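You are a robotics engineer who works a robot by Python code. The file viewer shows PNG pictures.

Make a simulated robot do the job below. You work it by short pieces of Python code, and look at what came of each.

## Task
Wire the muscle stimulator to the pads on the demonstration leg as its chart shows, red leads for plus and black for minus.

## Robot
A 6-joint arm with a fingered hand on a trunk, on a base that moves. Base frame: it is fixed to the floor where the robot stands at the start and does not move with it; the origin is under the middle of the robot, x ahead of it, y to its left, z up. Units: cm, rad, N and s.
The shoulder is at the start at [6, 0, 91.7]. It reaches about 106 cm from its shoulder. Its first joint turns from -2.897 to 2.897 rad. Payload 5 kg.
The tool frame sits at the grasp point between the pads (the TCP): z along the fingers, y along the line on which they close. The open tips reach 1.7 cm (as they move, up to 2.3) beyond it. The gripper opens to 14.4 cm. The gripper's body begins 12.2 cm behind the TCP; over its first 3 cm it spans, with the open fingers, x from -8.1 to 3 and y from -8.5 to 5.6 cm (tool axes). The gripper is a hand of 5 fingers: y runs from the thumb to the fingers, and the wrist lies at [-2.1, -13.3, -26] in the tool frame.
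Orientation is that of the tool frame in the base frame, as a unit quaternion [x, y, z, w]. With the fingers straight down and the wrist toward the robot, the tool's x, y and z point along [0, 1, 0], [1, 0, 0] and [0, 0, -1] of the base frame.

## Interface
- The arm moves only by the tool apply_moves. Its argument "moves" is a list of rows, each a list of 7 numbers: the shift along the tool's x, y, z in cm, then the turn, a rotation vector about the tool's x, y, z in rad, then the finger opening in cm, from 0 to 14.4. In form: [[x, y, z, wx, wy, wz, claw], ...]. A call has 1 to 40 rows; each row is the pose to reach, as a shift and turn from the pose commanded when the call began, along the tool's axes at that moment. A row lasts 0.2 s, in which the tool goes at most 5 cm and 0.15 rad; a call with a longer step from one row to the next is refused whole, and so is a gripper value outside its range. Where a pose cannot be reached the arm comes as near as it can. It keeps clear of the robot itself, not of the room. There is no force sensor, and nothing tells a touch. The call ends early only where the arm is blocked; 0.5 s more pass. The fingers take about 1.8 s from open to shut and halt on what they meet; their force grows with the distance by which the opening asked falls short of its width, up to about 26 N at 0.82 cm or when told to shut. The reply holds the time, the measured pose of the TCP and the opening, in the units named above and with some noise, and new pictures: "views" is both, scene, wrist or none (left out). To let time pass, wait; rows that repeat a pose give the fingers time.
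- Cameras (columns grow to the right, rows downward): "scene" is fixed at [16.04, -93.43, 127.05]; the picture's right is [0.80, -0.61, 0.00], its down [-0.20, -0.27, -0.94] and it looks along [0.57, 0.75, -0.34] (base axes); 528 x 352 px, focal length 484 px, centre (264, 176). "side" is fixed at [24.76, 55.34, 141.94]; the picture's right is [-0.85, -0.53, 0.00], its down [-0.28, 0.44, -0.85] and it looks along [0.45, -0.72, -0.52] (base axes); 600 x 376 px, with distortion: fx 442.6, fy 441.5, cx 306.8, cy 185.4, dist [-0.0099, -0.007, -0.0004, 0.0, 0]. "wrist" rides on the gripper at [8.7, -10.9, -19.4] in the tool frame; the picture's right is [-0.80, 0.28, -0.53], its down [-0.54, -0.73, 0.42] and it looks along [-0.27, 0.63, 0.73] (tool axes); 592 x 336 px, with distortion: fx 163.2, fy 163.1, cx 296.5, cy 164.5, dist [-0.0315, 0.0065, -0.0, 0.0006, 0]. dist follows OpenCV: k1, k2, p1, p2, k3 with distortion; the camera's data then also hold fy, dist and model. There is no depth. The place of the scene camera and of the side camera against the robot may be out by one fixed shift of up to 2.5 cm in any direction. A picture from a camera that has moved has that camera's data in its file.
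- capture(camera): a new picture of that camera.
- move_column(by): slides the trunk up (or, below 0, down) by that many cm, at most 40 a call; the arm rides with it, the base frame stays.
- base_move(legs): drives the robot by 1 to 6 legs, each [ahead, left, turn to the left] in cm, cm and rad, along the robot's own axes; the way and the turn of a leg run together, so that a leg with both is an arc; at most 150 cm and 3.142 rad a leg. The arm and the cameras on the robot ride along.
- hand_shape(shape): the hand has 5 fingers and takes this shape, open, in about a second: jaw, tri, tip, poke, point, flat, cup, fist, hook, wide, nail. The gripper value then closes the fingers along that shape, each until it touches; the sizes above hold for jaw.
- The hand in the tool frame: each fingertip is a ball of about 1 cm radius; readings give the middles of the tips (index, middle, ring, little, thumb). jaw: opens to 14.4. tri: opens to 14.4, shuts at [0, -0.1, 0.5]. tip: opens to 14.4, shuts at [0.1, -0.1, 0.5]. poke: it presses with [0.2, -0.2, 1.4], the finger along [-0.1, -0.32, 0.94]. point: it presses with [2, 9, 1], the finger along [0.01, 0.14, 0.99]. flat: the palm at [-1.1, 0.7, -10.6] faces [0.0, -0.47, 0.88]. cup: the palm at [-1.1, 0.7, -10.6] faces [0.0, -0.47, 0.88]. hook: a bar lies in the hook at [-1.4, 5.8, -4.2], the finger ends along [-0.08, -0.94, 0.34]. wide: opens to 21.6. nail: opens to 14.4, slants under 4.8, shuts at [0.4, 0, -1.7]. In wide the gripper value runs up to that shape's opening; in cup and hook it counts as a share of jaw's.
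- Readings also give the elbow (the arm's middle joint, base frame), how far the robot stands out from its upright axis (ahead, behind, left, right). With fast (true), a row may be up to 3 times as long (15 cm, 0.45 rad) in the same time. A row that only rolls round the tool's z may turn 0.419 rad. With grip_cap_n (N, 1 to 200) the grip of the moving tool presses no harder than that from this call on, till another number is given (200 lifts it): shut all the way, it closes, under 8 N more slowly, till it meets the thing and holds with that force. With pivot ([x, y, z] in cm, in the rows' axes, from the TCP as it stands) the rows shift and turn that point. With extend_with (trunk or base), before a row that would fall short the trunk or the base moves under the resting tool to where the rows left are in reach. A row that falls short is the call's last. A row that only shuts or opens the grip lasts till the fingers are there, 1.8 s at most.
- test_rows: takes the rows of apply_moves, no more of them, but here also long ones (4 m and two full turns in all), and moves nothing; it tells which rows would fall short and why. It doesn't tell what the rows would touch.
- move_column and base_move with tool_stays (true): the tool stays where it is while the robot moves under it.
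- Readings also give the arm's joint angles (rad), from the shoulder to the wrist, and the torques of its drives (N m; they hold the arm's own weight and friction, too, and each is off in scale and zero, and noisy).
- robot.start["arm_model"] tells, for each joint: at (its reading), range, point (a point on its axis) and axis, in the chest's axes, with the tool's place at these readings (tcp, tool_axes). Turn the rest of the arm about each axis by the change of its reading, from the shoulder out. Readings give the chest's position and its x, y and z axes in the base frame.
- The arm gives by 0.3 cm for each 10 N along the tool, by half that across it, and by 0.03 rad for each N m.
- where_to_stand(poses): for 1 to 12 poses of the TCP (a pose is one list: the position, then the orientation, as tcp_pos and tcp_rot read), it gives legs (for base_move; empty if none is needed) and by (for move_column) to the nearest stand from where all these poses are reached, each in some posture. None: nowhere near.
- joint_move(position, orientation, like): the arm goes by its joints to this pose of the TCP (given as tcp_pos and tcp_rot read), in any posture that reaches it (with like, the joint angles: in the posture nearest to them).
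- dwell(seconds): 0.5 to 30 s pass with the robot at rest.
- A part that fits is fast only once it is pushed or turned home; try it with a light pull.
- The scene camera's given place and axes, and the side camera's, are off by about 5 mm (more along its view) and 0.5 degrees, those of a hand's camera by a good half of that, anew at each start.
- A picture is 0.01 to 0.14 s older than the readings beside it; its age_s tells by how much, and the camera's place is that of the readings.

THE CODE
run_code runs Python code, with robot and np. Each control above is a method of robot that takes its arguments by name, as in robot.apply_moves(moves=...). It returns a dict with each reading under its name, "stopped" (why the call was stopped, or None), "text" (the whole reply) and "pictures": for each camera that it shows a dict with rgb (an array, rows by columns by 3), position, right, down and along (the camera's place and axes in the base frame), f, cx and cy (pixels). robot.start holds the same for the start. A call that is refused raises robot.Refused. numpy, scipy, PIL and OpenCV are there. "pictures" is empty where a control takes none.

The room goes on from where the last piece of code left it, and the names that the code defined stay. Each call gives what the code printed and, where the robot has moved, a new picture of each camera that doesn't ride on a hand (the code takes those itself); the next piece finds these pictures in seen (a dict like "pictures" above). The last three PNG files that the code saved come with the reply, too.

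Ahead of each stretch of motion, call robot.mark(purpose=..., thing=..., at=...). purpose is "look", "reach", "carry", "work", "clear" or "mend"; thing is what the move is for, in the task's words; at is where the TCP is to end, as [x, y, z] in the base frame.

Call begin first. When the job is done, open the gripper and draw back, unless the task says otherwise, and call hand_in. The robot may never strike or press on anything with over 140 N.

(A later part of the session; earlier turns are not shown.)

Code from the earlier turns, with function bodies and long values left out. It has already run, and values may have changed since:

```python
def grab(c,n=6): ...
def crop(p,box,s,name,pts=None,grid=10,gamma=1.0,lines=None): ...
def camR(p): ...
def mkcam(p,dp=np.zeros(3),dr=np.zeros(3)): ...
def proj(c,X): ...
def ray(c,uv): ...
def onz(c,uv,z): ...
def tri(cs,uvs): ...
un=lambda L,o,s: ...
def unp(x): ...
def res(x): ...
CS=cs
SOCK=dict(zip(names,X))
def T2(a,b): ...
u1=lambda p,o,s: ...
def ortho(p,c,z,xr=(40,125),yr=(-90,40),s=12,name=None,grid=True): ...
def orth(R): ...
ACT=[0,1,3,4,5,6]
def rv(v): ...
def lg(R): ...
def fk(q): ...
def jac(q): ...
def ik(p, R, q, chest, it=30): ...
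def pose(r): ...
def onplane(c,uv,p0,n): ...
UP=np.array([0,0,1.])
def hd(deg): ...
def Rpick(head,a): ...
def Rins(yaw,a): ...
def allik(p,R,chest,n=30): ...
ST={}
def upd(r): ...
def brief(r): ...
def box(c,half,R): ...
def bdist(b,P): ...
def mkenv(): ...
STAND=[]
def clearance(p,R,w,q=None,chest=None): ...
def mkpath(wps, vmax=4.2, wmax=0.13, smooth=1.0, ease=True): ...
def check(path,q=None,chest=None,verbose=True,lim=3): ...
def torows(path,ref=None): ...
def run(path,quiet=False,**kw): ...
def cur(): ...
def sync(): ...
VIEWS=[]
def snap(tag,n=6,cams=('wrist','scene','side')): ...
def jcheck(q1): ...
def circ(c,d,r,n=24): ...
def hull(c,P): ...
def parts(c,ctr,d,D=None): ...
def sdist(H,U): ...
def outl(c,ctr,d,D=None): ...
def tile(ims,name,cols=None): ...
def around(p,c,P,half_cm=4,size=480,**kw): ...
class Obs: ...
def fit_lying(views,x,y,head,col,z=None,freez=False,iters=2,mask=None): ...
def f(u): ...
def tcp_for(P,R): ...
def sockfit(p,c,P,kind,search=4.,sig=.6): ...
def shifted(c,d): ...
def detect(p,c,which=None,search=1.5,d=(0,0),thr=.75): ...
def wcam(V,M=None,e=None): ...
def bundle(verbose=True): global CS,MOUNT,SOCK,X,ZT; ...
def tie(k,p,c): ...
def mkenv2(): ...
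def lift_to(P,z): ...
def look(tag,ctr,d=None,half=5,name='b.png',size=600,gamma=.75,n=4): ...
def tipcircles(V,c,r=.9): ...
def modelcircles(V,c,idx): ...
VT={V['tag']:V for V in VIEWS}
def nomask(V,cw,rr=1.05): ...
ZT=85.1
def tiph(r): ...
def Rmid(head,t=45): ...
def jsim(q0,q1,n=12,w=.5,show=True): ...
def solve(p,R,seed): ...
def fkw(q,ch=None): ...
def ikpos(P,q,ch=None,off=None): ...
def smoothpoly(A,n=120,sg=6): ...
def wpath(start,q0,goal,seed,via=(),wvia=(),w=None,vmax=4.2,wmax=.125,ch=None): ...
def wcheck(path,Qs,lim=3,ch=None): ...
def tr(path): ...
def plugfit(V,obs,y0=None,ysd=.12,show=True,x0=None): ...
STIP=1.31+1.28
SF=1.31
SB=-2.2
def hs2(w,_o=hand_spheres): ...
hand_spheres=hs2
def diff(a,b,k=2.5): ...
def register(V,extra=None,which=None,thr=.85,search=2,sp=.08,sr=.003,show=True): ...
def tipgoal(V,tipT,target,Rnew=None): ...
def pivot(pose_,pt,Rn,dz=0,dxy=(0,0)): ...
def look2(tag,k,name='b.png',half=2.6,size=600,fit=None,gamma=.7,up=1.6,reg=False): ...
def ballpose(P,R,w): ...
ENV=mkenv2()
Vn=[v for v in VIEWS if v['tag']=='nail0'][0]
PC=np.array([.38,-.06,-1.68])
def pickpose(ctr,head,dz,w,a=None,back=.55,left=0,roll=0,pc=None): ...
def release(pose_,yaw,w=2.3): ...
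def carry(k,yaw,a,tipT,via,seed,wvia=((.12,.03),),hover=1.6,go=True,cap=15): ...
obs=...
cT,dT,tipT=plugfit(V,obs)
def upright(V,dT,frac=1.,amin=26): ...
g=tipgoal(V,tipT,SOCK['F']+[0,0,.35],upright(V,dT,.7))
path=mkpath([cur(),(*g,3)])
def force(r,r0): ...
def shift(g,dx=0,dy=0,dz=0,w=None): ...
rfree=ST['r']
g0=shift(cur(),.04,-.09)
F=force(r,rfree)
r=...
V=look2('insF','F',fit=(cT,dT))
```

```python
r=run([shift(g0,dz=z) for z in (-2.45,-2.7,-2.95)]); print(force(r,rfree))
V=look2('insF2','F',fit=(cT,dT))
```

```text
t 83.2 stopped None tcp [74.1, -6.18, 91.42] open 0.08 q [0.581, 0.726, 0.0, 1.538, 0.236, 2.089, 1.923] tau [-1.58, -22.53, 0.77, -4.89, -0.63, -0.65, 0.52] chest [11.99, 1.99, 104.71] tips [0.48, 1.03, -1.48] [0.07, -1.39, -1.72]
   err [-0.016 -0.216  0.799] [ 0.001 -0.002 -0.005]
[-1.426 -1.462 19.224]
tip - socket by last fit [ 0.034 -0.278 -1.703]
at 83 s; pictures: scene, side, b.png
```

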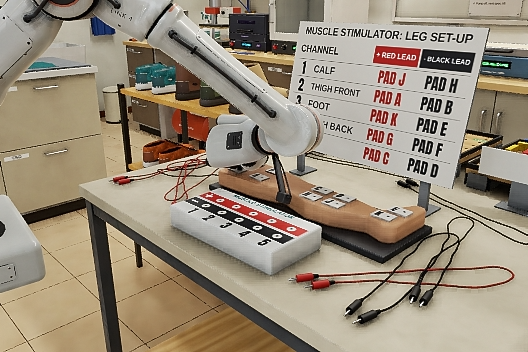

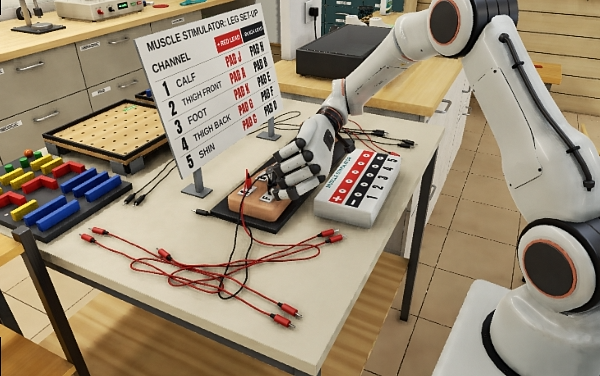

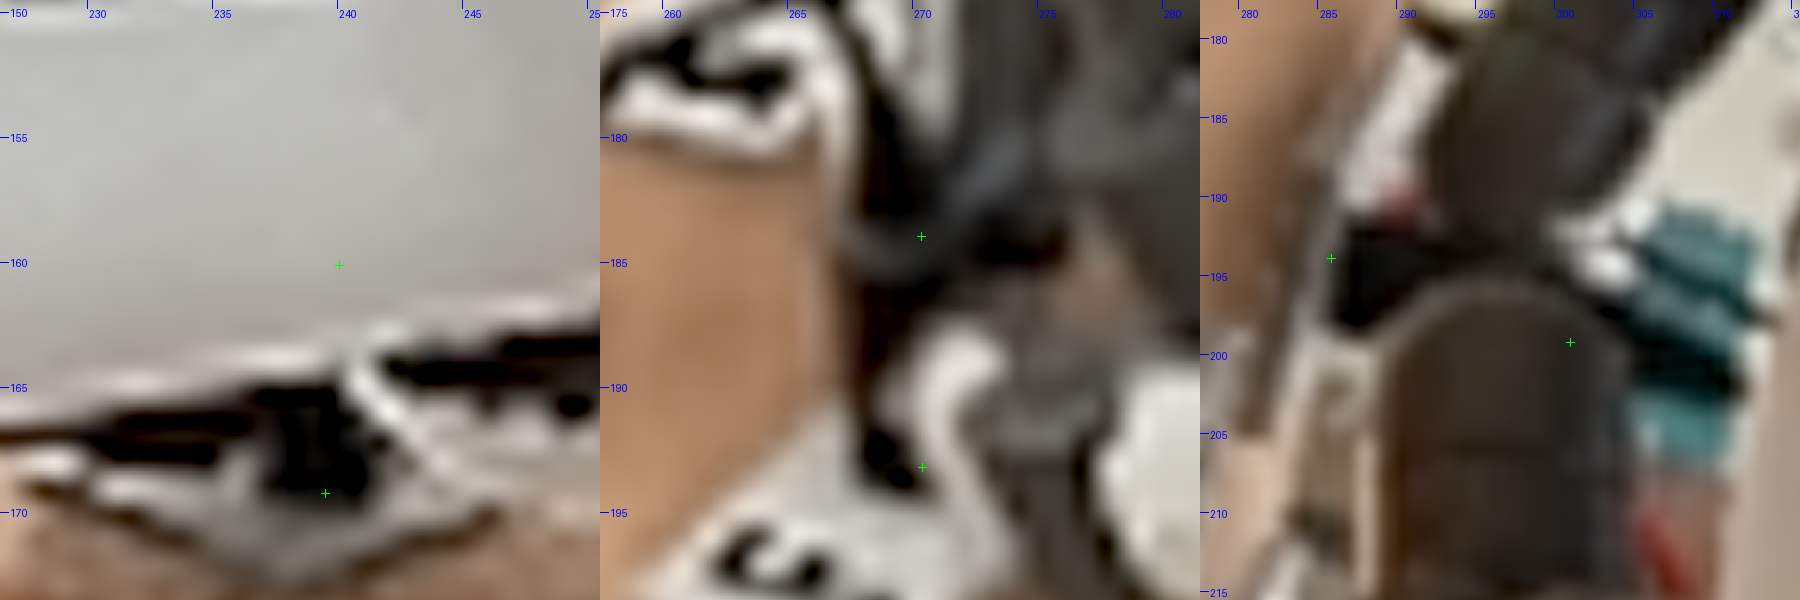

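```python
r=run([shift(g0,dz=z) for z in (-3.1,-3.25)]); F=force(r,rfree); print(F)
zc=ST['cp'][2]; V=snap('insF3',6); Vp=V
zn=zc+F[2]/23   # command at which the push is just off
r=run([shift(cur(),dz=(zn-zc)*f+e_) for f,e_ in [(.5,0),(1,0),(1,.15),(1,.28)]]); print(force(r,rfree))
V=look2('pullF','F')
tile([around(Vp['scene'],CS['scene'],SOCK['F']+[0,0,1.6],2.6,600,pts=[proj(CS['scene'],SOCK['F'])],gamma=.7,grid=5),around(Vp['side'],CS['side'],SOCK['F']+[0,0,1.6],2.6,600,pts=[proj(CS['side'],SOCK['F'])],gamma=.7,grid=5),around(Vp['wrist'],wcam(Vp),SOCK['F']+[0,0,1.6],2.6,600,gamma=.7,grid=5)],'a.png')
```

```text
t 83.8 stopped None tcp [74.23, -6.13, 91.29] open 0.12 q [0.583, 0.728, 0.0, 1.539, 0.237, 2.086, 1.922] tau [-1.84, -20.11, 0.37, -4.49, -1.22, -1.09, 0.57] chest [11.99, 1.99, 104.71] tips [0.51, 1.01, -1.45] [0.0, -1.38, -1.75]
   err [ 0.114 -0.166  0.969] [ 0.005 -0.003 -0.006]
[-1.173 -1.948 22.221]
t 84.8 stopped None tcp [74.15, -6.07, 91.4] open 0.06 q [0.581, 0.723, 0.0, 1.538, 0.229, 2.093, 1.923] tau [-1.86, -33.91, 0.9, -10.7, 3.28, 4.31, -0.21] chest [12.02, 1.98, 104.7] tips [0.57, 1.02, -1.52] [0.03, -1.34, -1.78]
   err [ 0.034 -0.106 -0.167] [-0.001  0.002 -0.001]
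[-0.078 -2.309 -5.169]
at 85 s; pictures: scene, side, b.png, a.png
```

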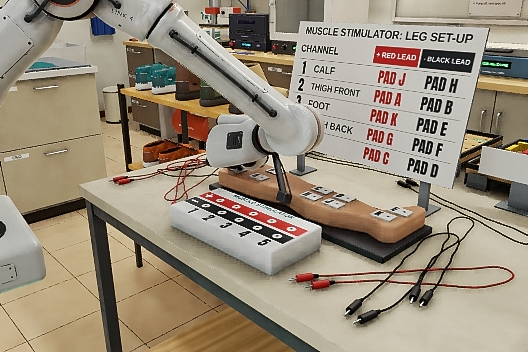

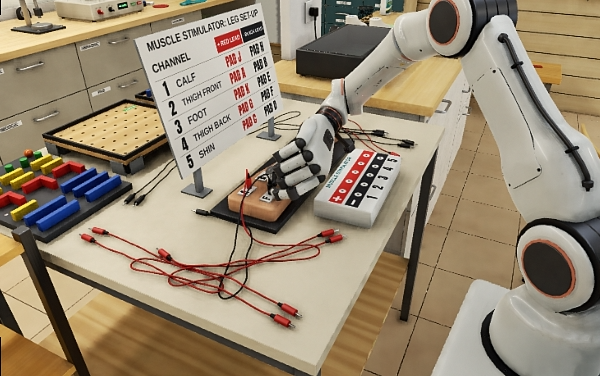

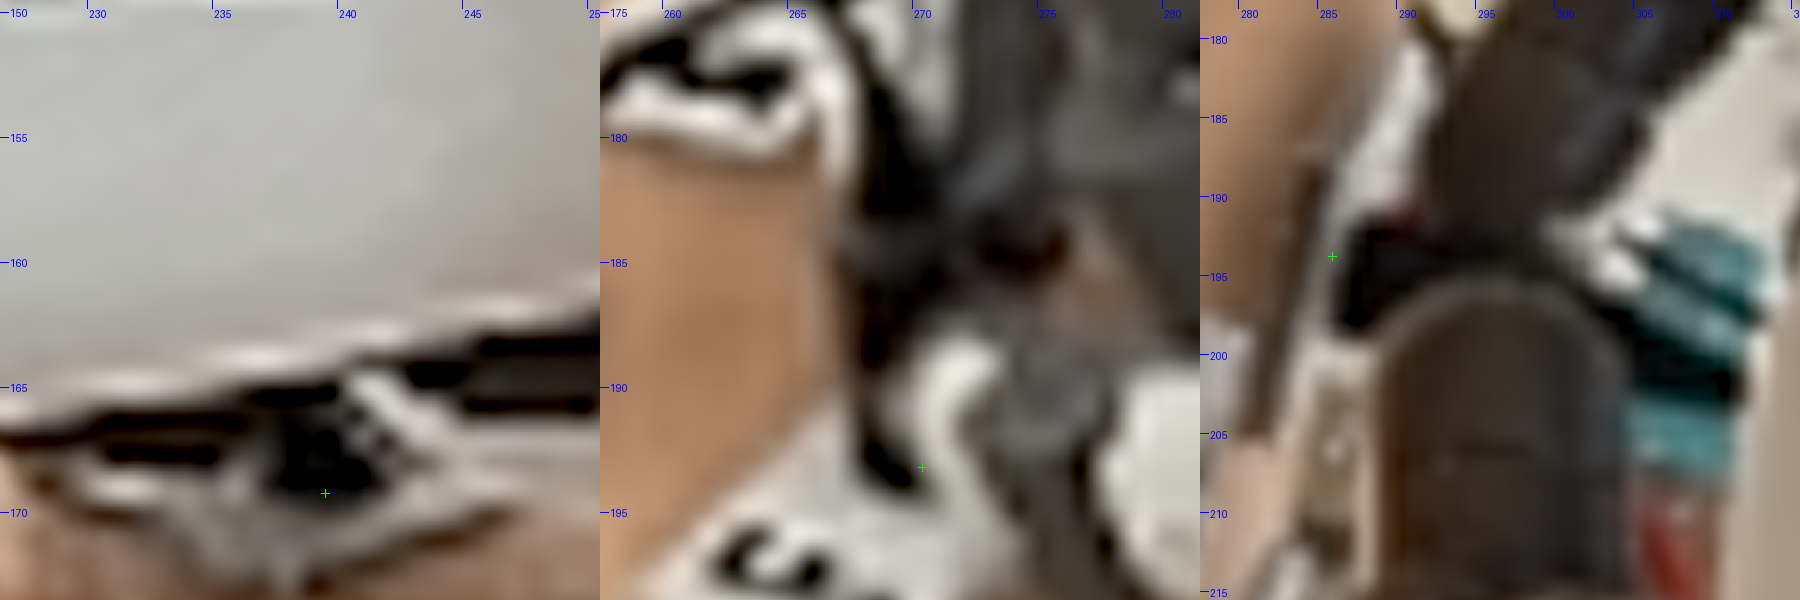

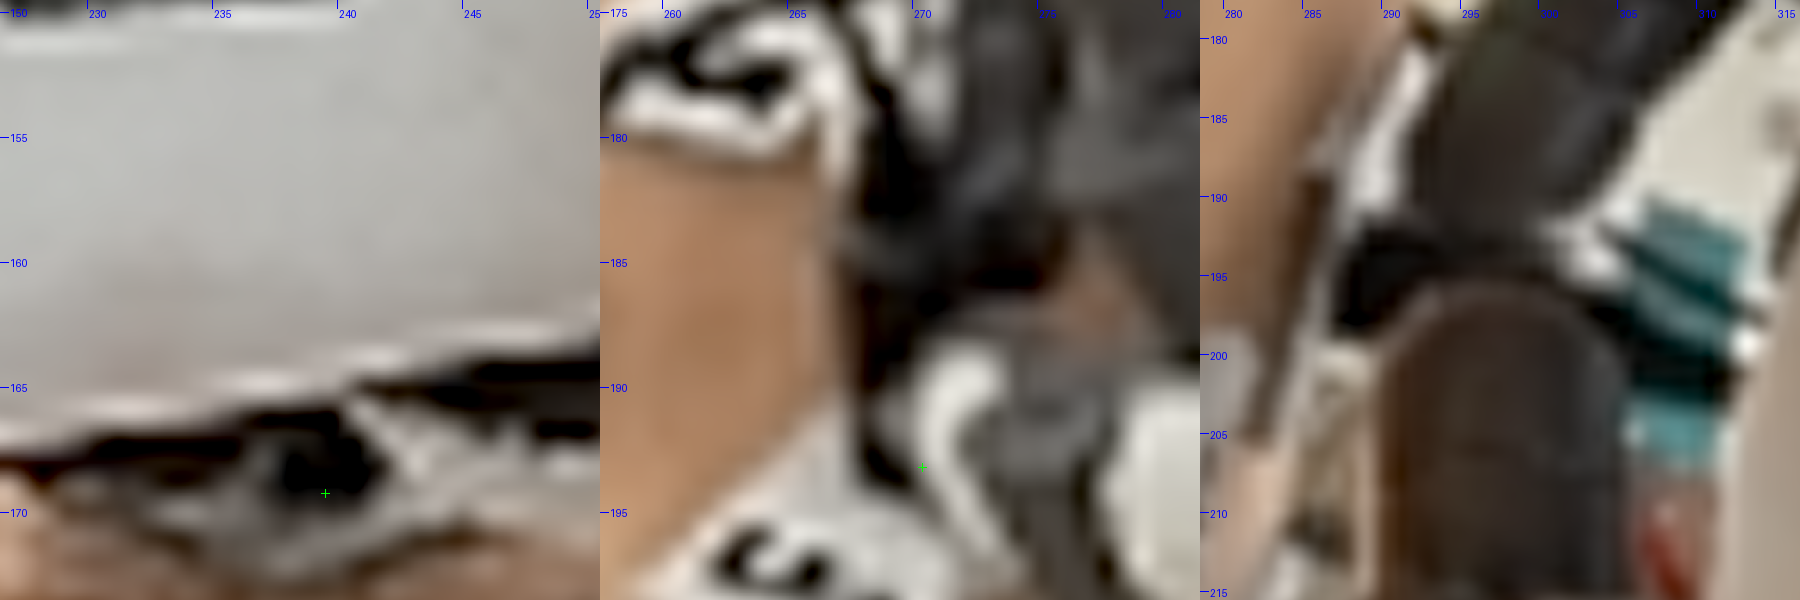

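```python
STAND.append('F'); ST['neutral']=shift(cur(),dz=-.25)
ortho(V['side'],CS['side'],ZT+.5,xr=(48,118),yr=(-16,26),s=18,name='a.png')
for Vx,c in [(Vn,'wrist'),(V,'side'),(VT['pre1'],'wrist')]:
    cc=wcam(Vx) if c=='wrist' else CS[c]
    print([fit_lying([(Vx[c],cc)],x_,y_,108,'k',iters=3) for x_,y_ in [(102.2,5.3),(104.6,6.1)]])
Vk=[v for v in VIEWS if v['tag']=='preK'][0]
ortho(Vk['wrist'],wcam(Vk),ZT+.5,xr=(88,118),yr=(-12,26),s=25,name='b.png')
```

```text
[(array([101.927,   5.603,  85.509]), np.float64(107.2955431250007), np.float64(0.17448248616292333)), (array([104.292,   6.174,  85.509]), np.float64(109.95085085290279), np.float64(0.16223935194899847))]
[(array([101.979,   5.523,  85.509]), np.float64(106.41670576354164), np.float64(0.2016662177902132)), (array([104.293,   6.276,  85.509]), np.float64(109.62512536117995), np.float64(0.20164375814240473))]
[(array([102.183,   5.561,  85.509]), np.float64(101.08638400021513), np.float64(0.3499572689384756)), (array([104.322,   6.199,  85.509]), np.float64(110.3243845109863), np.float64(0.2602263626109821))]
at 85 s; pictures: a.png, b.png
```

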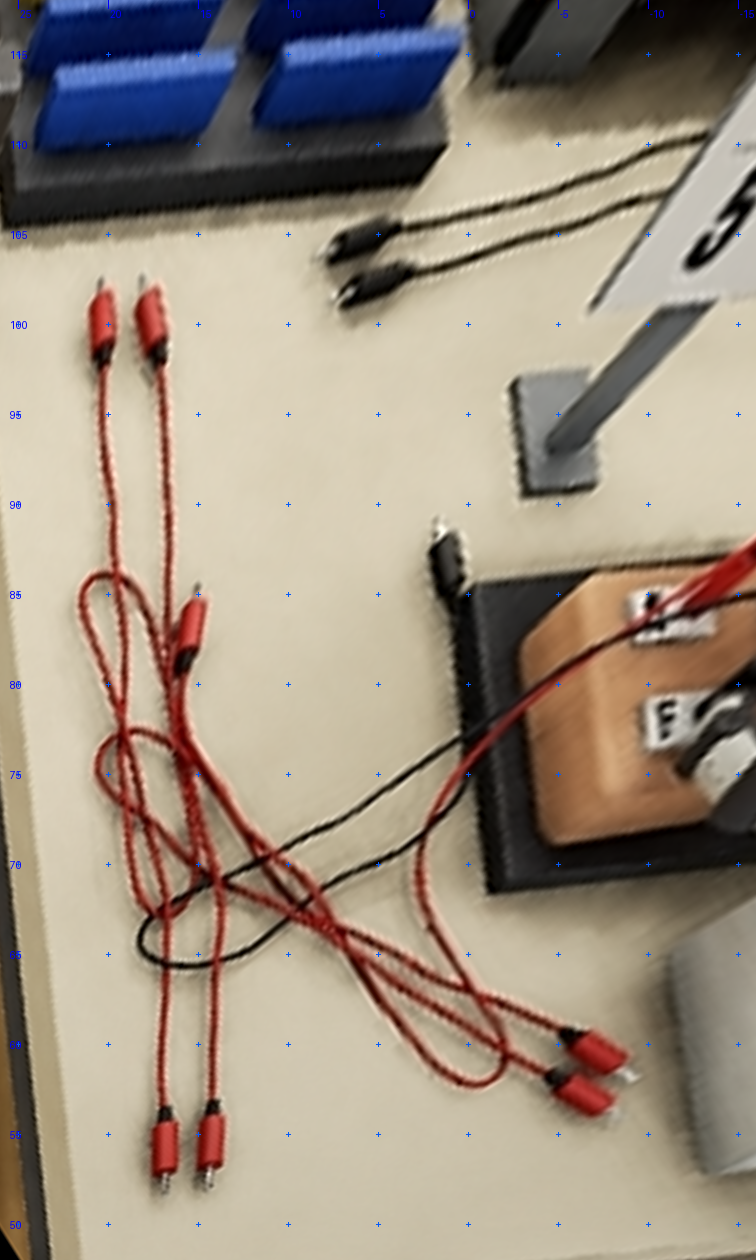

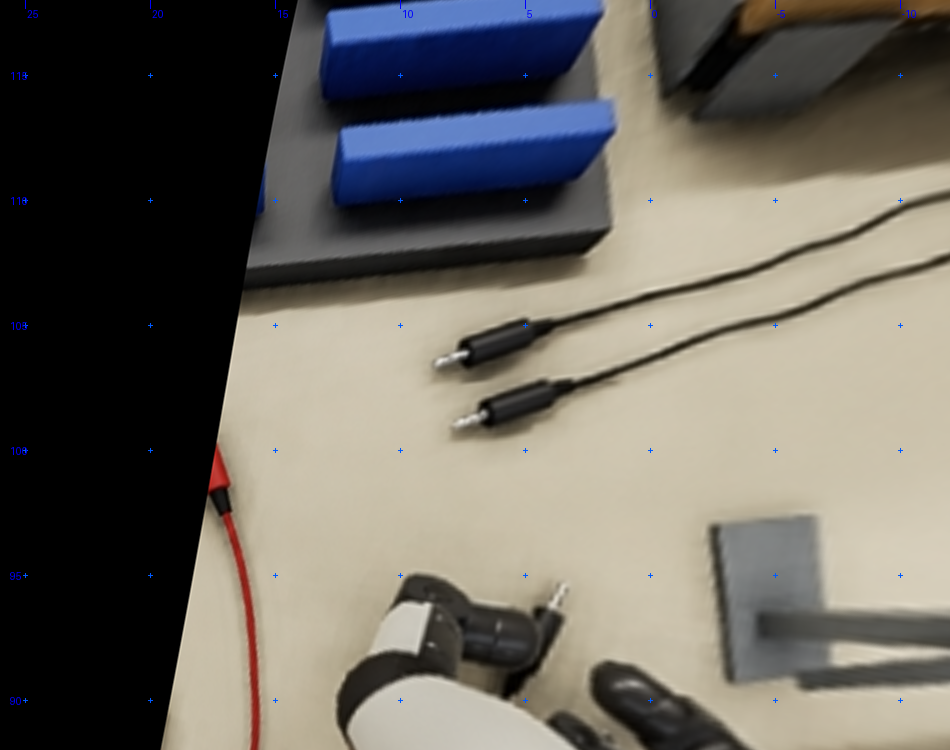

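```python
_hs_nail=hand_spheres
def hand_spheres(w):
    S,rad=_hs_nail(min(w,3.0))
    if w>3:
        S=S.copy(); h=w/2; f=min((w-3)/1.8,1)
        U=np.array([(0,h+1.1,.5),(.1,h*.8+2.2,-1.5),(.2,.65*h+2.6,-3),(.3,.5*h+3.2,-4.6),(.6,.25*h+3.2,-7.4),(.8,3,-10),(0,-h-1.15,.4),(0,-.92*h-1.9,-1),(0,-.8*h-2.4,-2.3),(0,-.5*h-3.5,-4.8),(0,-.2*h-4.6,-7.3)])
        S[:11]=S[:11]*(1-f)+U*f
    return S,rad
ENV['blocks']=box([119.3,15.7,85.6],[12.5,12.3,.7],rv([0,0,np.radians(6)])); ENV['blue']=box([119.5,15.7,87],[10.8,11,1.6],rv([0,0,np.radians(6)]))
def fingerpose(P,R,w,tip): return (np.array(P,float)-R@np.array(tip),R,w)
Rk=rv(hd(72)*np.radians(4))@Rpick(72,-15); print(Rk[:,1])
IT=np.array([0,4.1,.5])
g_h=fingerpose([103.9,3.6,ZT+4.5],Rk,6,IT); g_l=fingerpose([103.9,3.6,ZT+1.1],Rk,6,IT); g_e=fingerpose([100.2,5.3,ZT+1.1],Rk,6,IT)
S=allik(g_h[0],g_h[1],ST['chest'],20); print(S)
for g in (g_l,g_e): print({k:(round(v[0],1),v[1]) for k,v in clearance(*g,S[0],ST['chest']).items() if v[0]<4})
for hh,P_ in [(90,[99,5.5,85.5]),(70,[99,5.5,85.5]),(60,[88,9,85.5])]:
  for a in (-30,-15,34):
    g=pickpose(P_,hh,0,2.3,a=a); S=allik(g[0],g[1],ST['chest'],12); print(hh,a,[q.round(1).tolist() for q in S],{k:(round(v[0],1),v[1]) for k,v in clearance(*g,S[0] if S else None,ST['chest']).items() if v[0]<2.5})
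```

```text
[ 0.949 -0.308 -0.07 ]
[array([-0.15 ,  1.026,  0.   ,  0.712, -0.856,  1.194,  0.234]), array([-0.15 ,  1.026,  0.   ,  0.712,  2.941, -1.194, -2.252])]
{'table': (np.float64(-0.1), 0), 'chart': (np.float64(2.5), 22), 'blocks': (np.float64(2.6), 1), 'blue': (np.float64(3.9), 3)}
{'table': (np.float64(-0.1), 0), 'chart': (np.float64(1.1), 22)}
90 -30 [[-0.2, 0.9, 0.0, 1.1, -1.1, 0.8, 0.4], [-0.2, 0.9, 0.0, 1.1, 2.4, -0.8, -2.3]] {'table': (np.float64(0.1), 0)}
90 -15 [[-0.1, 0.9, 0.0, 1.2, 2.8, -0.6, -2.6], [-0.1, 0.9, 0.0, 1.2, -0.7, 0.6, 0.2]] {'table': (np.float64(0.1), 0), 'chart': (np.float64(0.8), 24)}
90 34 [[0.2, 1.0, 0.0, 1.1, -1.9, -0.8, 2.7], [0.2, 1.0, 0.0, 1.1, 0.8, 0.8, -0.9]] {'table': (np.float64(0.1), 0), 'chart': (np.float64(-4.2), 24), 'postL': (np.float64(-0.8), 24), 'footL': (np.float64(1.2), 13)}
70 -30 [[-0.2, 1.1, 0.0, 0.8, 2.6, -1.3, -2.0], [-0.2, 1.1, 0.0, 0.8, -1.2, 1.3, 0.4]] {'table': (np.float64(0.1), 0)}
70 -15 [[-0.2, 0.9, 0.0, 1.0, 2.7, -1.0, -2.1], [-0.2, 0.9, 0.0, 1.0, -1.0, 1.0, 0.6]] {'table': (np.float64(0.1), 0), 'chart': (np.float64(0.5), 22)}
70 34 [[0.1, 0.8, 0.0, 1.4, -1.9, -0.4, 2.6], [0.1, 0.8, 0.0, 1.4, 1.1, 0.4, -0.7]] {'table': (np.float64(0.1), 0), 'chart': (np.float64(-2.3), 22), 'postL': (np.float64(-2.8), 22), 'footL': (np.float64(0.4), 13)}
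60 -30 [[-0.3, 0.8, 0.0, 1.2, -1.3, 1.3, 0.7], [-0.3, 0.8, 0.0, 1.2, 2.6, -1.3, -1.7]] {'table': (np.float64(0.1), 0)}
60 -15 [[-0.3, 0.7, 0.0, 1.4, -1.1, 1.0, 1.0], [-0.3, 0.7, 0.0, 1.4, 2.6, -1.0, -1.6]] {'table': (np.float64(0.1), 0), 'chart': (np.float64(2.1), 16)}
60 34 [[0.0, 0.5, 0.0, 1.9, 2.5, 0.2, -1.8], [0.0, 0.5, 0.0, 1.9, -0.6, -0.2, 1.4]] {'table': (np.float64(0.1), 0), 'plate': (np.float64(-0.7), 14), 'leg': (np.float64(-0.6), 22), 'chart': (np.float64(2.0), 4)}
at 85 s; pictures: none, as the robot has not moved
```

```python
def depart(k,yaw):
    rel=release(ST['neutral'],yaw); robot.mark(purpose='clear',thing='plug in socket '+k,at=rel[-1][0].tolist()); return [ST['neutral']]+rel
Rk=rv(hd(72)*np.radians(4))@Rpick(72,-22)
g_h=fingerpose([103.8,3.8,ZT+3.8],Rk,6,IT)
rel=release(ST['neutral'],46)
path,Qs=wpath(rel[-1],ST['q'],g_h,[-.15,1,0,.7,-.9,1.2,.2],via=[(.2,[70,-9,101]),(.42,[76,3,107]),(.68,[91,12,103]),(.88,[99,8.5,94.5])],wvia=[(.1,.01),(.85,.97)],w=[(.4,2.3),(.8,6)])
wcheck(path,Qs,4)
if tr(rel+path):
    run(depart('F',46),quiet=True)
    robot.mark(purpose='reach',thing='plug of the black lead behind the chart',at=(g_h[0]-[0,0,2.7]).tolist())
    r=run(path); print(tiph(r))
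    V=look('rakeKB0',np.array([103,5,86]),None,half=6)
```

```text
rows 33 margin [2.25 0.94 0.54 1.87 0.73 1.12] q6 [2.13 1.33] qend [-0.19  1.12  0.    0.58 -1.    1.33  0.18]
  near: {'table': (2.64, 0, 32), 'leg': (3.41, 0, 0), 'chart': (0.56, 14, 28), 'blocks': (3.81, 0, 32), 'plugF': (2.07, 6, 0)}
would fall short: row 32 (row 32: the arm is stretched; short by 1.9 cm and 5.882 rad; another posture of the arm reaches the last pose; with extend_with the robot looks for a place from which the rows are in reach)
at 85 s; pictures: scene, side
```

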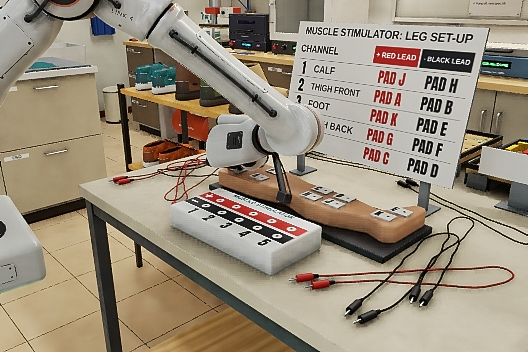

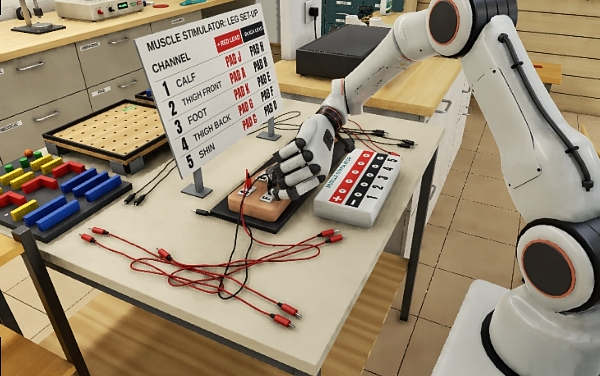

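```python
def torows(path,ref=None):
    p0,R0=(ST['cp'],ST['cR']) if ref is None else ref
    rows=[];prev=np.zeros(3)
    for p,R,w in path:
        v=lg(R0.T@R); n=np.linalg.norm(v)
        if n>1e-6:
            v2=v*(1-2*np.pi/n)
            if np.linalg.norm(v2-prev)<np.linalg.norm(v-prev): v=v2
        prev=v; rows.append([float(x) for x in np.r_[R0.T@(p-p0),v,w]])
    return rows
def run(path,quiet=False,**kw):
    while path:
        rows=np.array(torows(path[:40])); n=len(rows)
        try:
            r=upd(robot.apply_moves(moves=rows.tolist(),**kw))
        except robot.Refused as e:
            st=np.linalg.norm(np.diff(np.r_[np.zeros((1,3)),rows[:,3:6]],axis=0),axis=1); bad=np.nonzero(st>.149)[0]
            print('refused:',e)
            if not len(bad) or bad[0]==0: raise
            n=int(bad[0]); r=upd(robot.apply_moves(moves=rows[:n].tolist(),**kw))
        part,path=path[:n],path[n:]
        ST['cp'],ST['cR'],ST['cw']=part[-1]
        err=ST['p']-ST['cp']
        if r['stopped'] or np.linalg.norm(err)>1.3:
            print('!!',r['text']); return r
    if not quiet:
        print('t',r['t'],'tcp',r['tcp_pos'],'err',err.round(2),'open',r['opening'],'q',np.round(r['joint angles'],2).tolist(),'tau2 %.1f'%r['joint torques'][1],'tips',r['fingertips'][0],r['fingertips'][4])
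    return r
path,Qs=wpath(rel[-1],ST['q'],g_h,[-.15,1,0,.7,-.9,1.2,.2],via=[(.2,[70,-9,101]),(.4,[76,4,107]),(.62,[89,14,104]),(.82,[98,13,96]),(.93,[99.7,8,91.5])],wvia=[(.1,.01),(.8,.96)],w=[(.4,2.3),(.8,6)])
wcheck(path,Qs,4)
if tr(rel+path):
    run(depart('F',46),quiet=True)
    robot.mark(purpose='reach',thing='plug of the black lead behind the chart',at=(g_h[0]-[0,0,2.7]).tolist())
    r=run(path); print(tiph(r))
    V=look('rakeKB0',np.array([103,5,86]),None,half=6)
```

```text
rows 34 margin [2.25 0.94 0.54 1.87 0.73 1.12] q6 [2.13 1.33] qend [-0.19  1.12  0.    0.58 -1.    1.33  0.18]
  near: {'table': (2.64, 0, 33), 'leg': (3.39, 0, 0), 'chart': (3.36, 22, 33), 'blocks': (3.81, 0, 33), 'plugF': (2.06, 6, 0)}
every row is in reach
t 94.9 tcp [100.0, 5.25, 89.41] err [ 0.    0.02 -0.05] open 5.96 q [-0.19, 1.11, 0.0, 0.59, -1.0, 1.33, 0.18] tau2 -43.2 tips [-0.02, 3.97, -0.49] [-0.04, -4.04, -0.68]
[89.582 90.347]
at 95 s; pictures: scene, side, b.png
```

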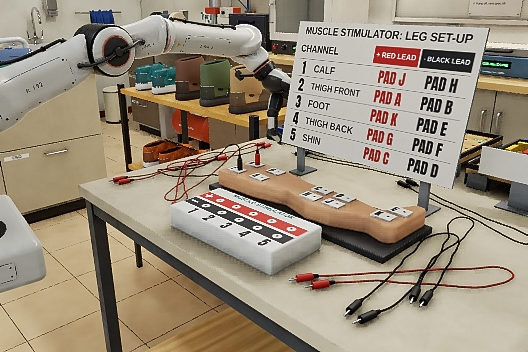

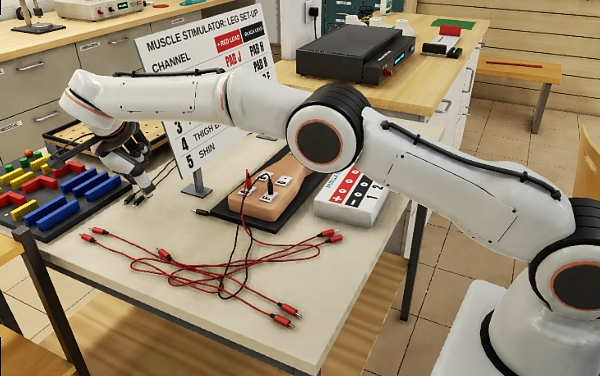

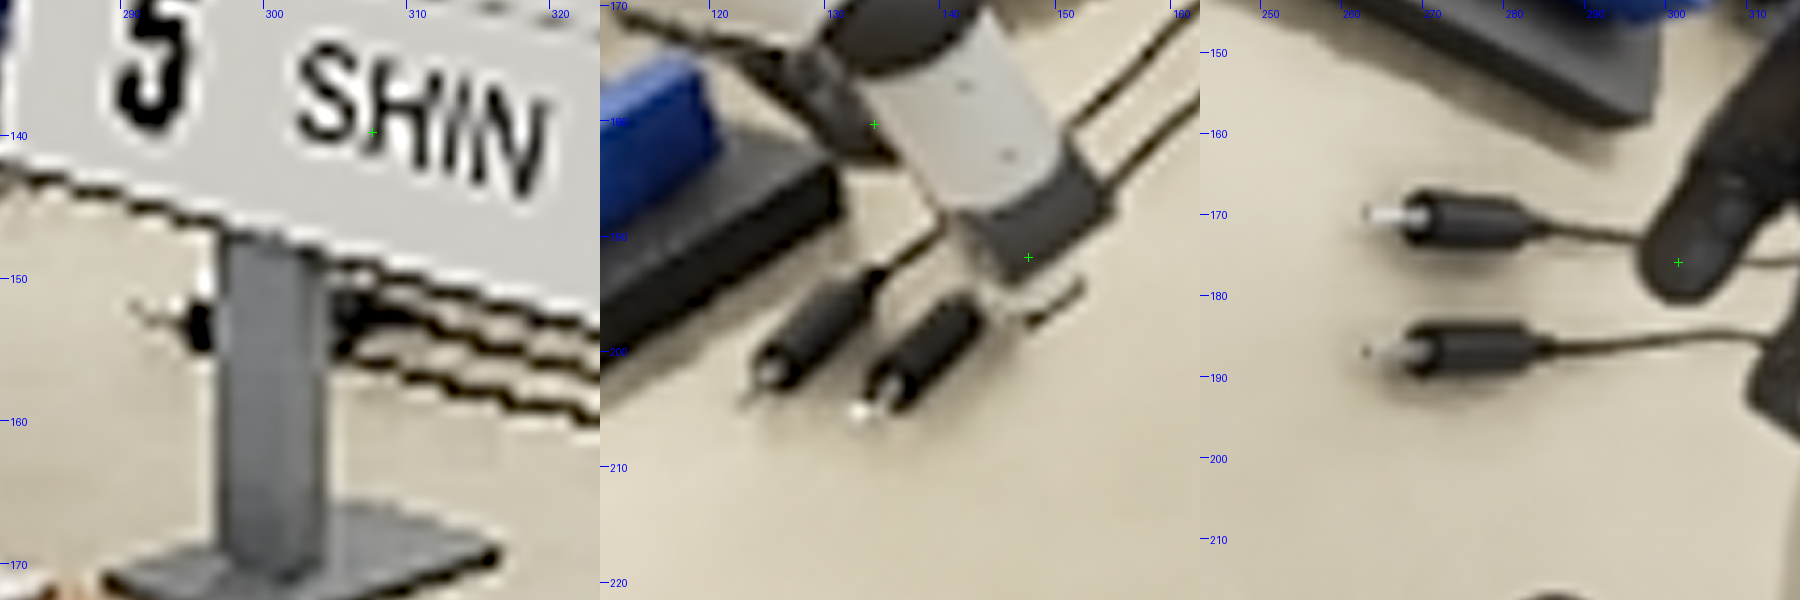

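```python
IT=np.array([-.02,4.55,-.25]); rfree=ST['r']
P_=[[103.85,3.7,ZT+2.6],[103.85,3.7,ZT+1.6],[103.85,3.7,ZT+1.25]]
r=run([fingerpose(p_,Rk,7,IT) for p_ in P_]); print(tiph(r),force(r,rfree))
IT=np.array(r['fingertips'][0]); print((ST['p']+ST['R']@IT))
V=look('rakeKB1',np.array([103,5,86]),None,half=5)
```

```text
t 96.1 tcp [99.61, 5.13, 86.8] err [0.12 0.09 0.56] open 7.05 q [-0.19, 1.08, 0.0, 0.72, -1.0, 1.22, 0.29] tau2 -35.5 tips [-0.12, 4.1, 0.28] [-0.01, -4.62, 0.33]
[86.36  86.754] [-0.899 -0.945  8.989]
[103.429   3.672  86.36 ]
at 96 s; pictures: scene, side, b.png
```

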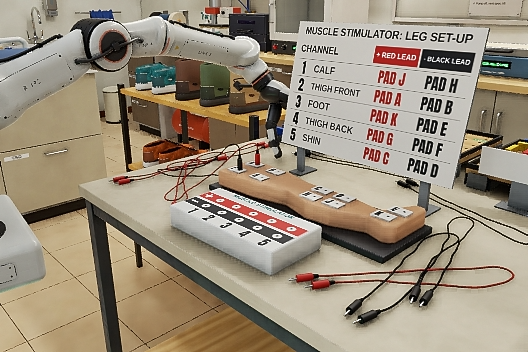

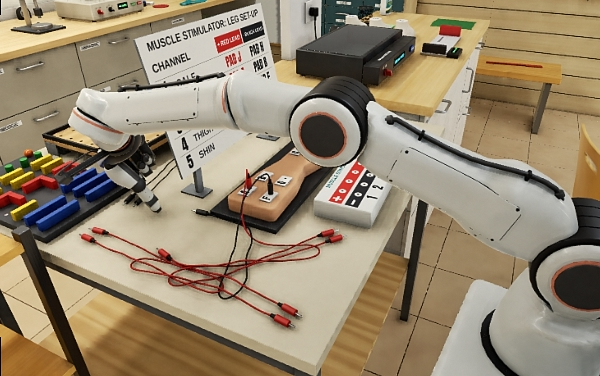

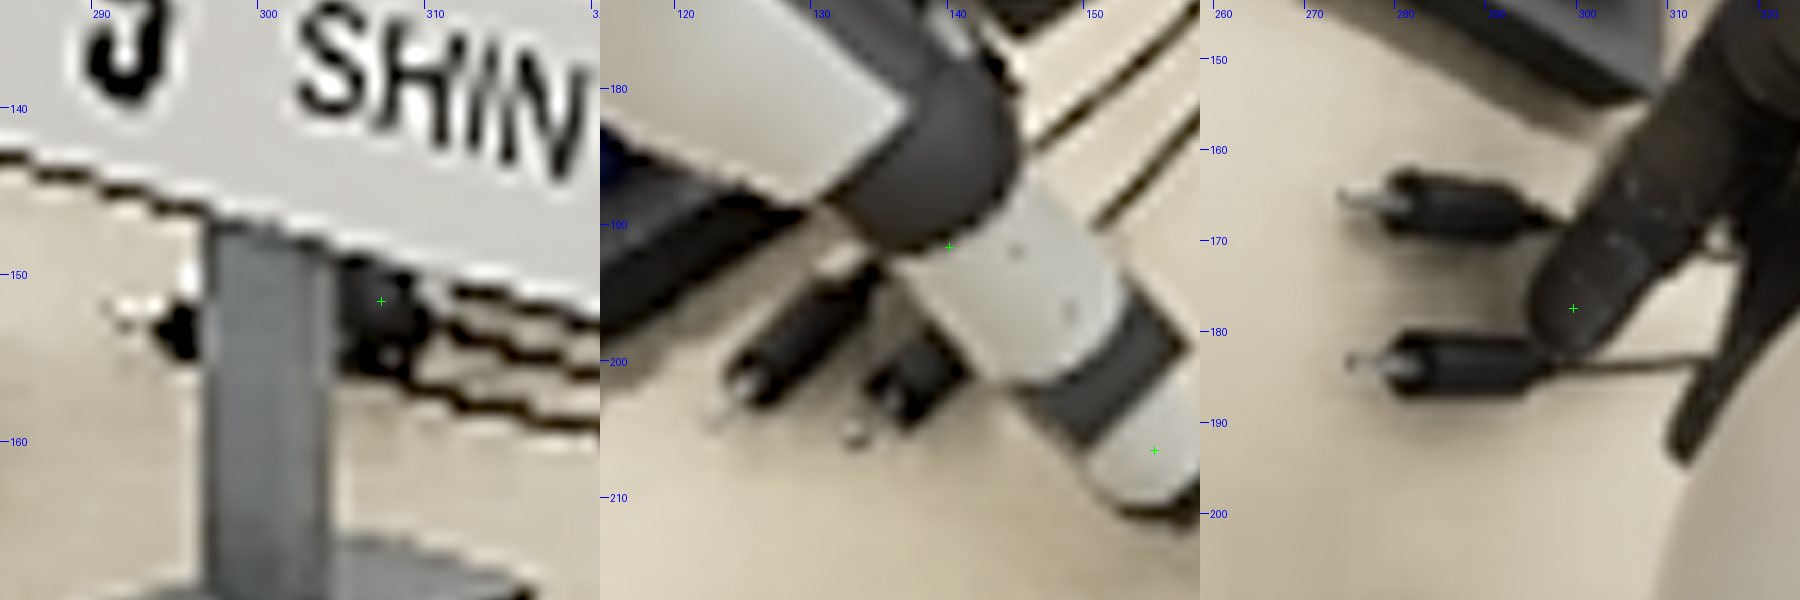

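```python
IT=np.array([-.05,4.3,.35])
P_=[[103.55,3.6,ZT+1.65],[103.9,3.55,ZT+1.5],[103.9,3.55,ZT+1.15]]
r=run([fingerpose(p_,Rk,7,IT) for p_ in P_]); F=force(r,rfree); print(tiph(r),F,ST['p']+ST['R']@np.array(r['fingertips'][0]))
if F[2]<4:
    robot.mark(purpose='work',thing='draw the black plug out from behind the chart',at=fingerpose([100,5.4,ZT+1.15],Rk,7,IT)[0].tolist())
    P_=[[103.5,3.85],[102.9,4.3],[102.0,4.7],[101.0,5.05],[100.1,5.35],[99.6,5.5]]
    r=run([fingerpose([*p_,ZT+1.15],Rk,7,IT) for p_ in P_]); print(tiph(r),force(r,rfree))
V=look('rakeKB2',np.array([101,5,86]),None,half=6)
```

```text
t 97.2 tcp [100.01, 4.98, 86.95] err [ 0.11 -0.06  0.29] open 7.04 q [-0.19, 1.11, 0.0, 0.66, -1.0, 1.25, 0.25] tau2 -40.8 tips [0.06, 4.61, 0.41] [-0.01, -4.62, 0.33]
[86.25  86.947] [ 2.621 -0.516  2.456] [104.334   3.485  86.25 ]
t 98.9 tcp [95.89, 7.08, 86.85] err [0.29 0.09 0.19] open 7.04 q [-0.23, 0.92, 0.0, 0.99, -1.02, 1.13, 0.43] tau2 -37.2 tips [0.08, 4.55, 0.38] [-0.01, -4.62, 0.33]
[86.188 86.833] [ 3.54  -0.045  4.995]
at 99 s; pictures: scene, side, b.png
```

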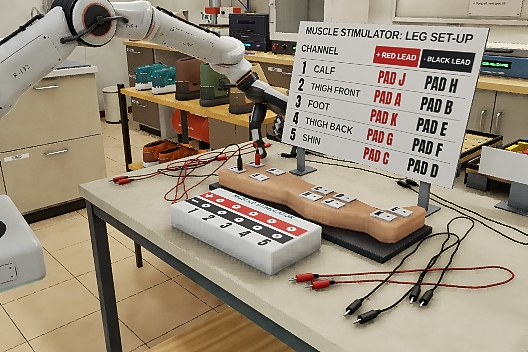

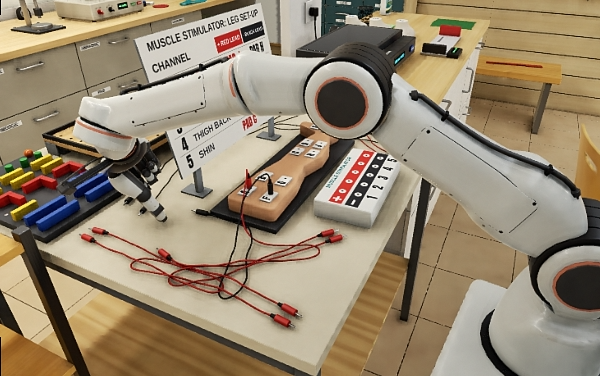

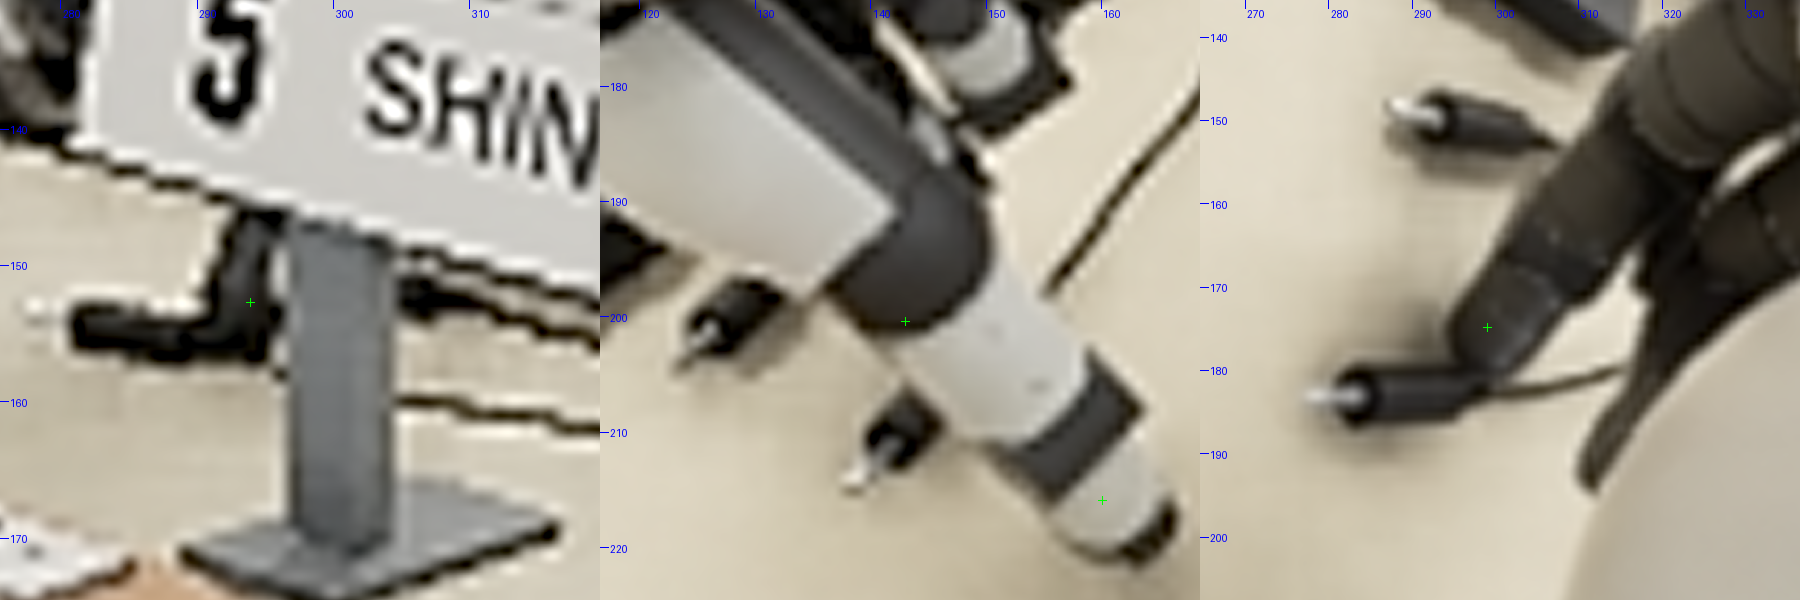

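```python
cw=wcam(V); print(onz(cw,np.array([[277.5,183],[289,183.2]]),ZT+.6))
c1,h1,e=fit_lying([(V['wrist'],cw)],98.6,7.3,112,'k',mask=nomask(V,cw,1.2),iters=3); print(c1,h1,e)
gh=pickpose(c1,h1,1.6,2.3,a=-24,back=.1)
up=shift(cur(),dx=.3,dz=1.6)
path=mkpath([cur(),(*up,2),(gh[0]+[0,0,.6],gh[1],3.5),(*gh,3)]); _=check(path,lim=3)
for p_,R_,w_ in path: print((p_+R_@np.array([.3,w_/2+1,np.interp(w_,[3,6,7],[-1.6,-.5,.35])])).round(1),round(w_,1),end='; ')
```

```text
[[97.626  9.229 85.509]
 [98.395  6.893 85.509]]
[98.477  6.893 85.509] 112.47552273586876 0.14232860332092415
rows 11 ikerr 0.00 limit margin [2.64 1.13 0.94 1.84 1.72 2.59] min|q6| 0.42 maxstep 0.18 qend [-0.1   0.78  0.    1.29 -0.5   0.42 -0.22]
  near: {'table': (0.14, 0, 0), 'chart': (2.47, 13, 0)}
[99.9  5.8 86.2] 7.0; [100.3   5.9  87.4] 6.8; [100.7   6.4  87.9] 6.3; [100.9   6.9  88.1] 5.7; [101.1   7.2  88.2] 5.1; [101.2   7.5  88.2] 4.5; [101.2   7.7  88.3] 3.9; [101.1   7.7  88.3] 3.3; [100.8   7.6  88.1] 2.8; [100.6   7.6  87.9] 2.4; [100.6   7.5  87.9] 2.3;
at 99 s; pictures: none, as the robot has not moved
```

```python
robot.mark(purpose='reach',thing='plug of the black lead from behind the chart',at=pickpose(c1,h1,0,2.3,a=-24,back=.1)[0].tolist())
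r=run(path); print(tiph(r))
V=look('preKB1',c1,hd(h1),half=4)
```

```text
t 101.9 tcp [99.06, 5.76, 86.6] err [ 0.1  -0.11  0.07] open 2.41 q [-0.1, 0.78, 0.0, 1.29, -0.51, 0.42, -0.22] tau2 -39.6 tips [0.37, 2.2, -1.62] [0.31, -2.27, -1.81]
[87.931 88.126]
at 102 s; pictures: scene, side, b.png
```

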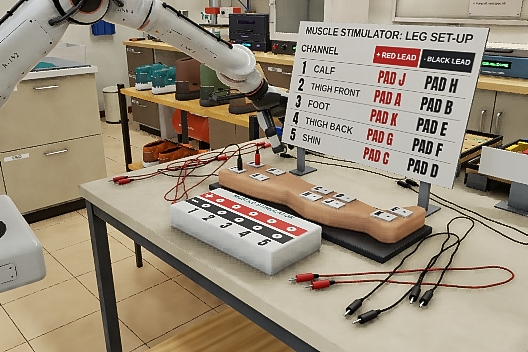

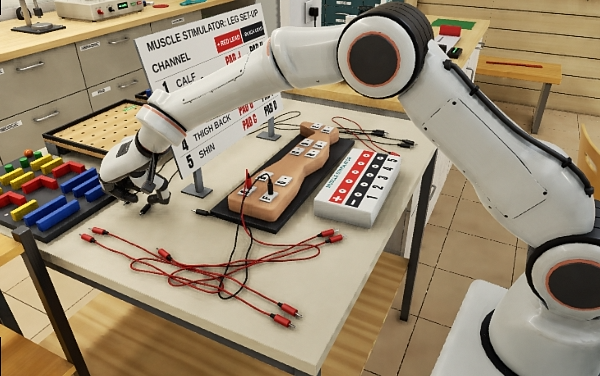

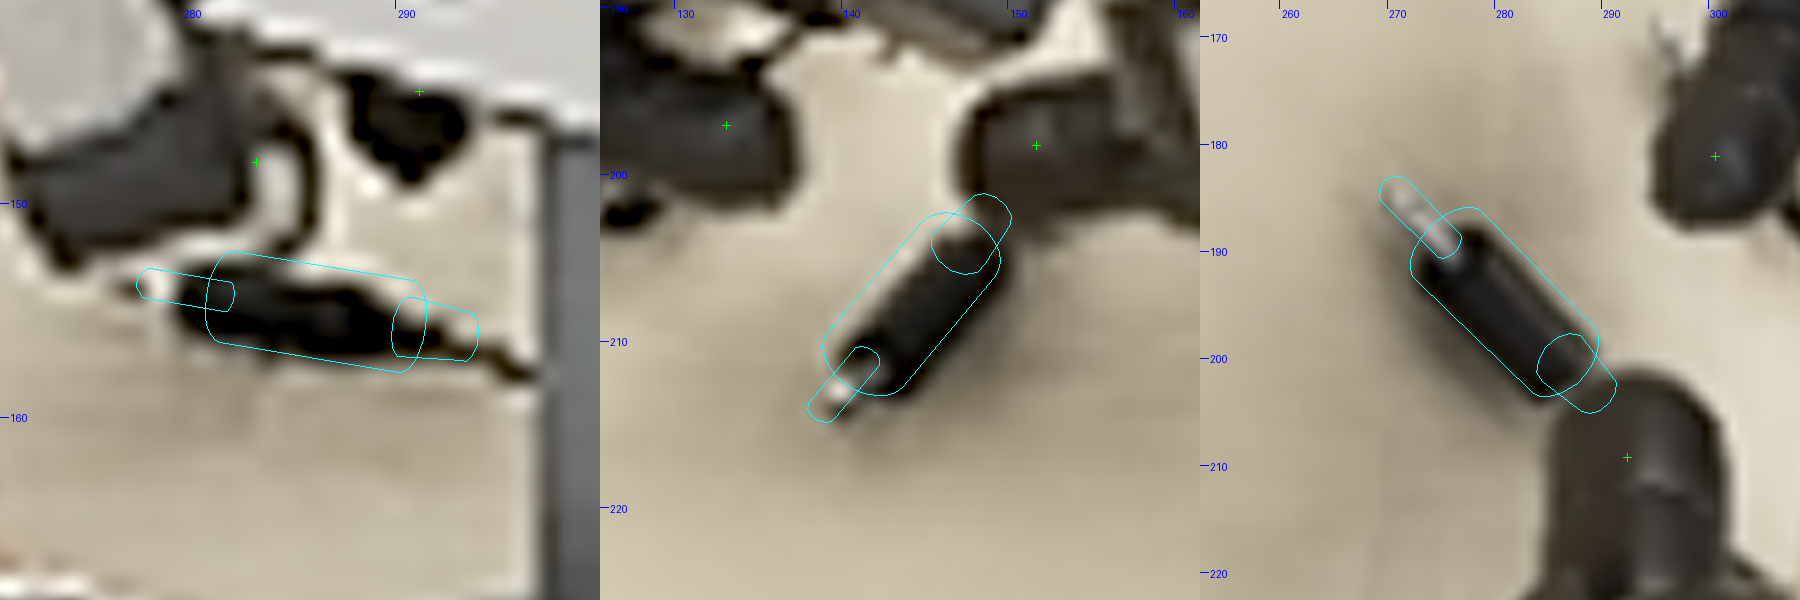

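```python
cw=wcam(V)
print(fit_lying([(V['wrist'],cw),(V['side'],CS['side']),(V['scene'],CS['scene'])],c1[0],c1[1],h1,'k',iters=2,freez=True))
c1=c1+np.array([-.2,.1,0])
def grasp(ctr,head,a=None,back=.55,dz=-.15,left=0,roll=0,w=2.3,cap=5,z0=None):
    gp=pickpose(ctr,head,dz,w,a=a,back=back,left=left,roll=roll); rf=ST['r']; z0=ST['cp'][2]-gp[0][2]
    zs=[z for z in (3.2,2.2,1.3,.65,.22) if z<z0-.25]+[0]
    r=run([(gp[0]+[0,0,z],gp[1],w) for z in zs],quiet=True); F=force(r,rf); print('down',tiph(r),'F',F,r['fingertips'][0],r['fingertips'][4])
    r=run([(gp[0],gp[1],0)],quiet=True,grip_cap_n=cap); ft=np.array(r['fingertips']); print('shut',tiph(r),'F',force(r,rf),'gap %.2f'%(ft[0,1]-ft[4,1]),ft[0],ft[4],r['opening'])
    return shift(gp,w=0)
def gap(): 
    ft=np.array(ST['r']['fingertips']); return ft[0,1]-ft[4,1]
gp=grasp(c1,h1,a=-24,back=.1)
robot.mark(purpose='carry',thing='plug of the black lead, out into the open',at=[79,9,85])
r=run([shift(gp,dx=-.3*z,dy=.2*z,dz=z) for z in (.5,1.1,1.7)],grip_cap_n=8); print(gap())
V=look('liftKB1',c1+[-.5,.3,1.7],hd(h1),half=4)
```

```text
(array([98.196,  6.716, 85.565]), np.float64(110.38647276951411), np.float64(0.29688383671934954))
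down [86.271 86.471] F [-0.169 -0.274  1.426] [0.37, 2.2, -1.62] [0.31, -2.27, -1.81]
shut [86.139 86.443] F [ 0.939 -0.123  1.242] gap 2.83 [ 0.53  1.23 -1.54] [ 0.26 -1.6  -1.75] 0.61
t 105.7 tcp [98.34, 6.43, 86.45] err [ 0.09  0.12 -0.03] open 0.5 q [-0.11, 0.75, 0.0, 1.32, -0.54, 0.4, -0.17] tau2 -38.7 tips [0.53, 1.23, -1.54] [0.32, -1.56, -1.84]
2.79
at 106 s; pictures: scene, side, b.png
```

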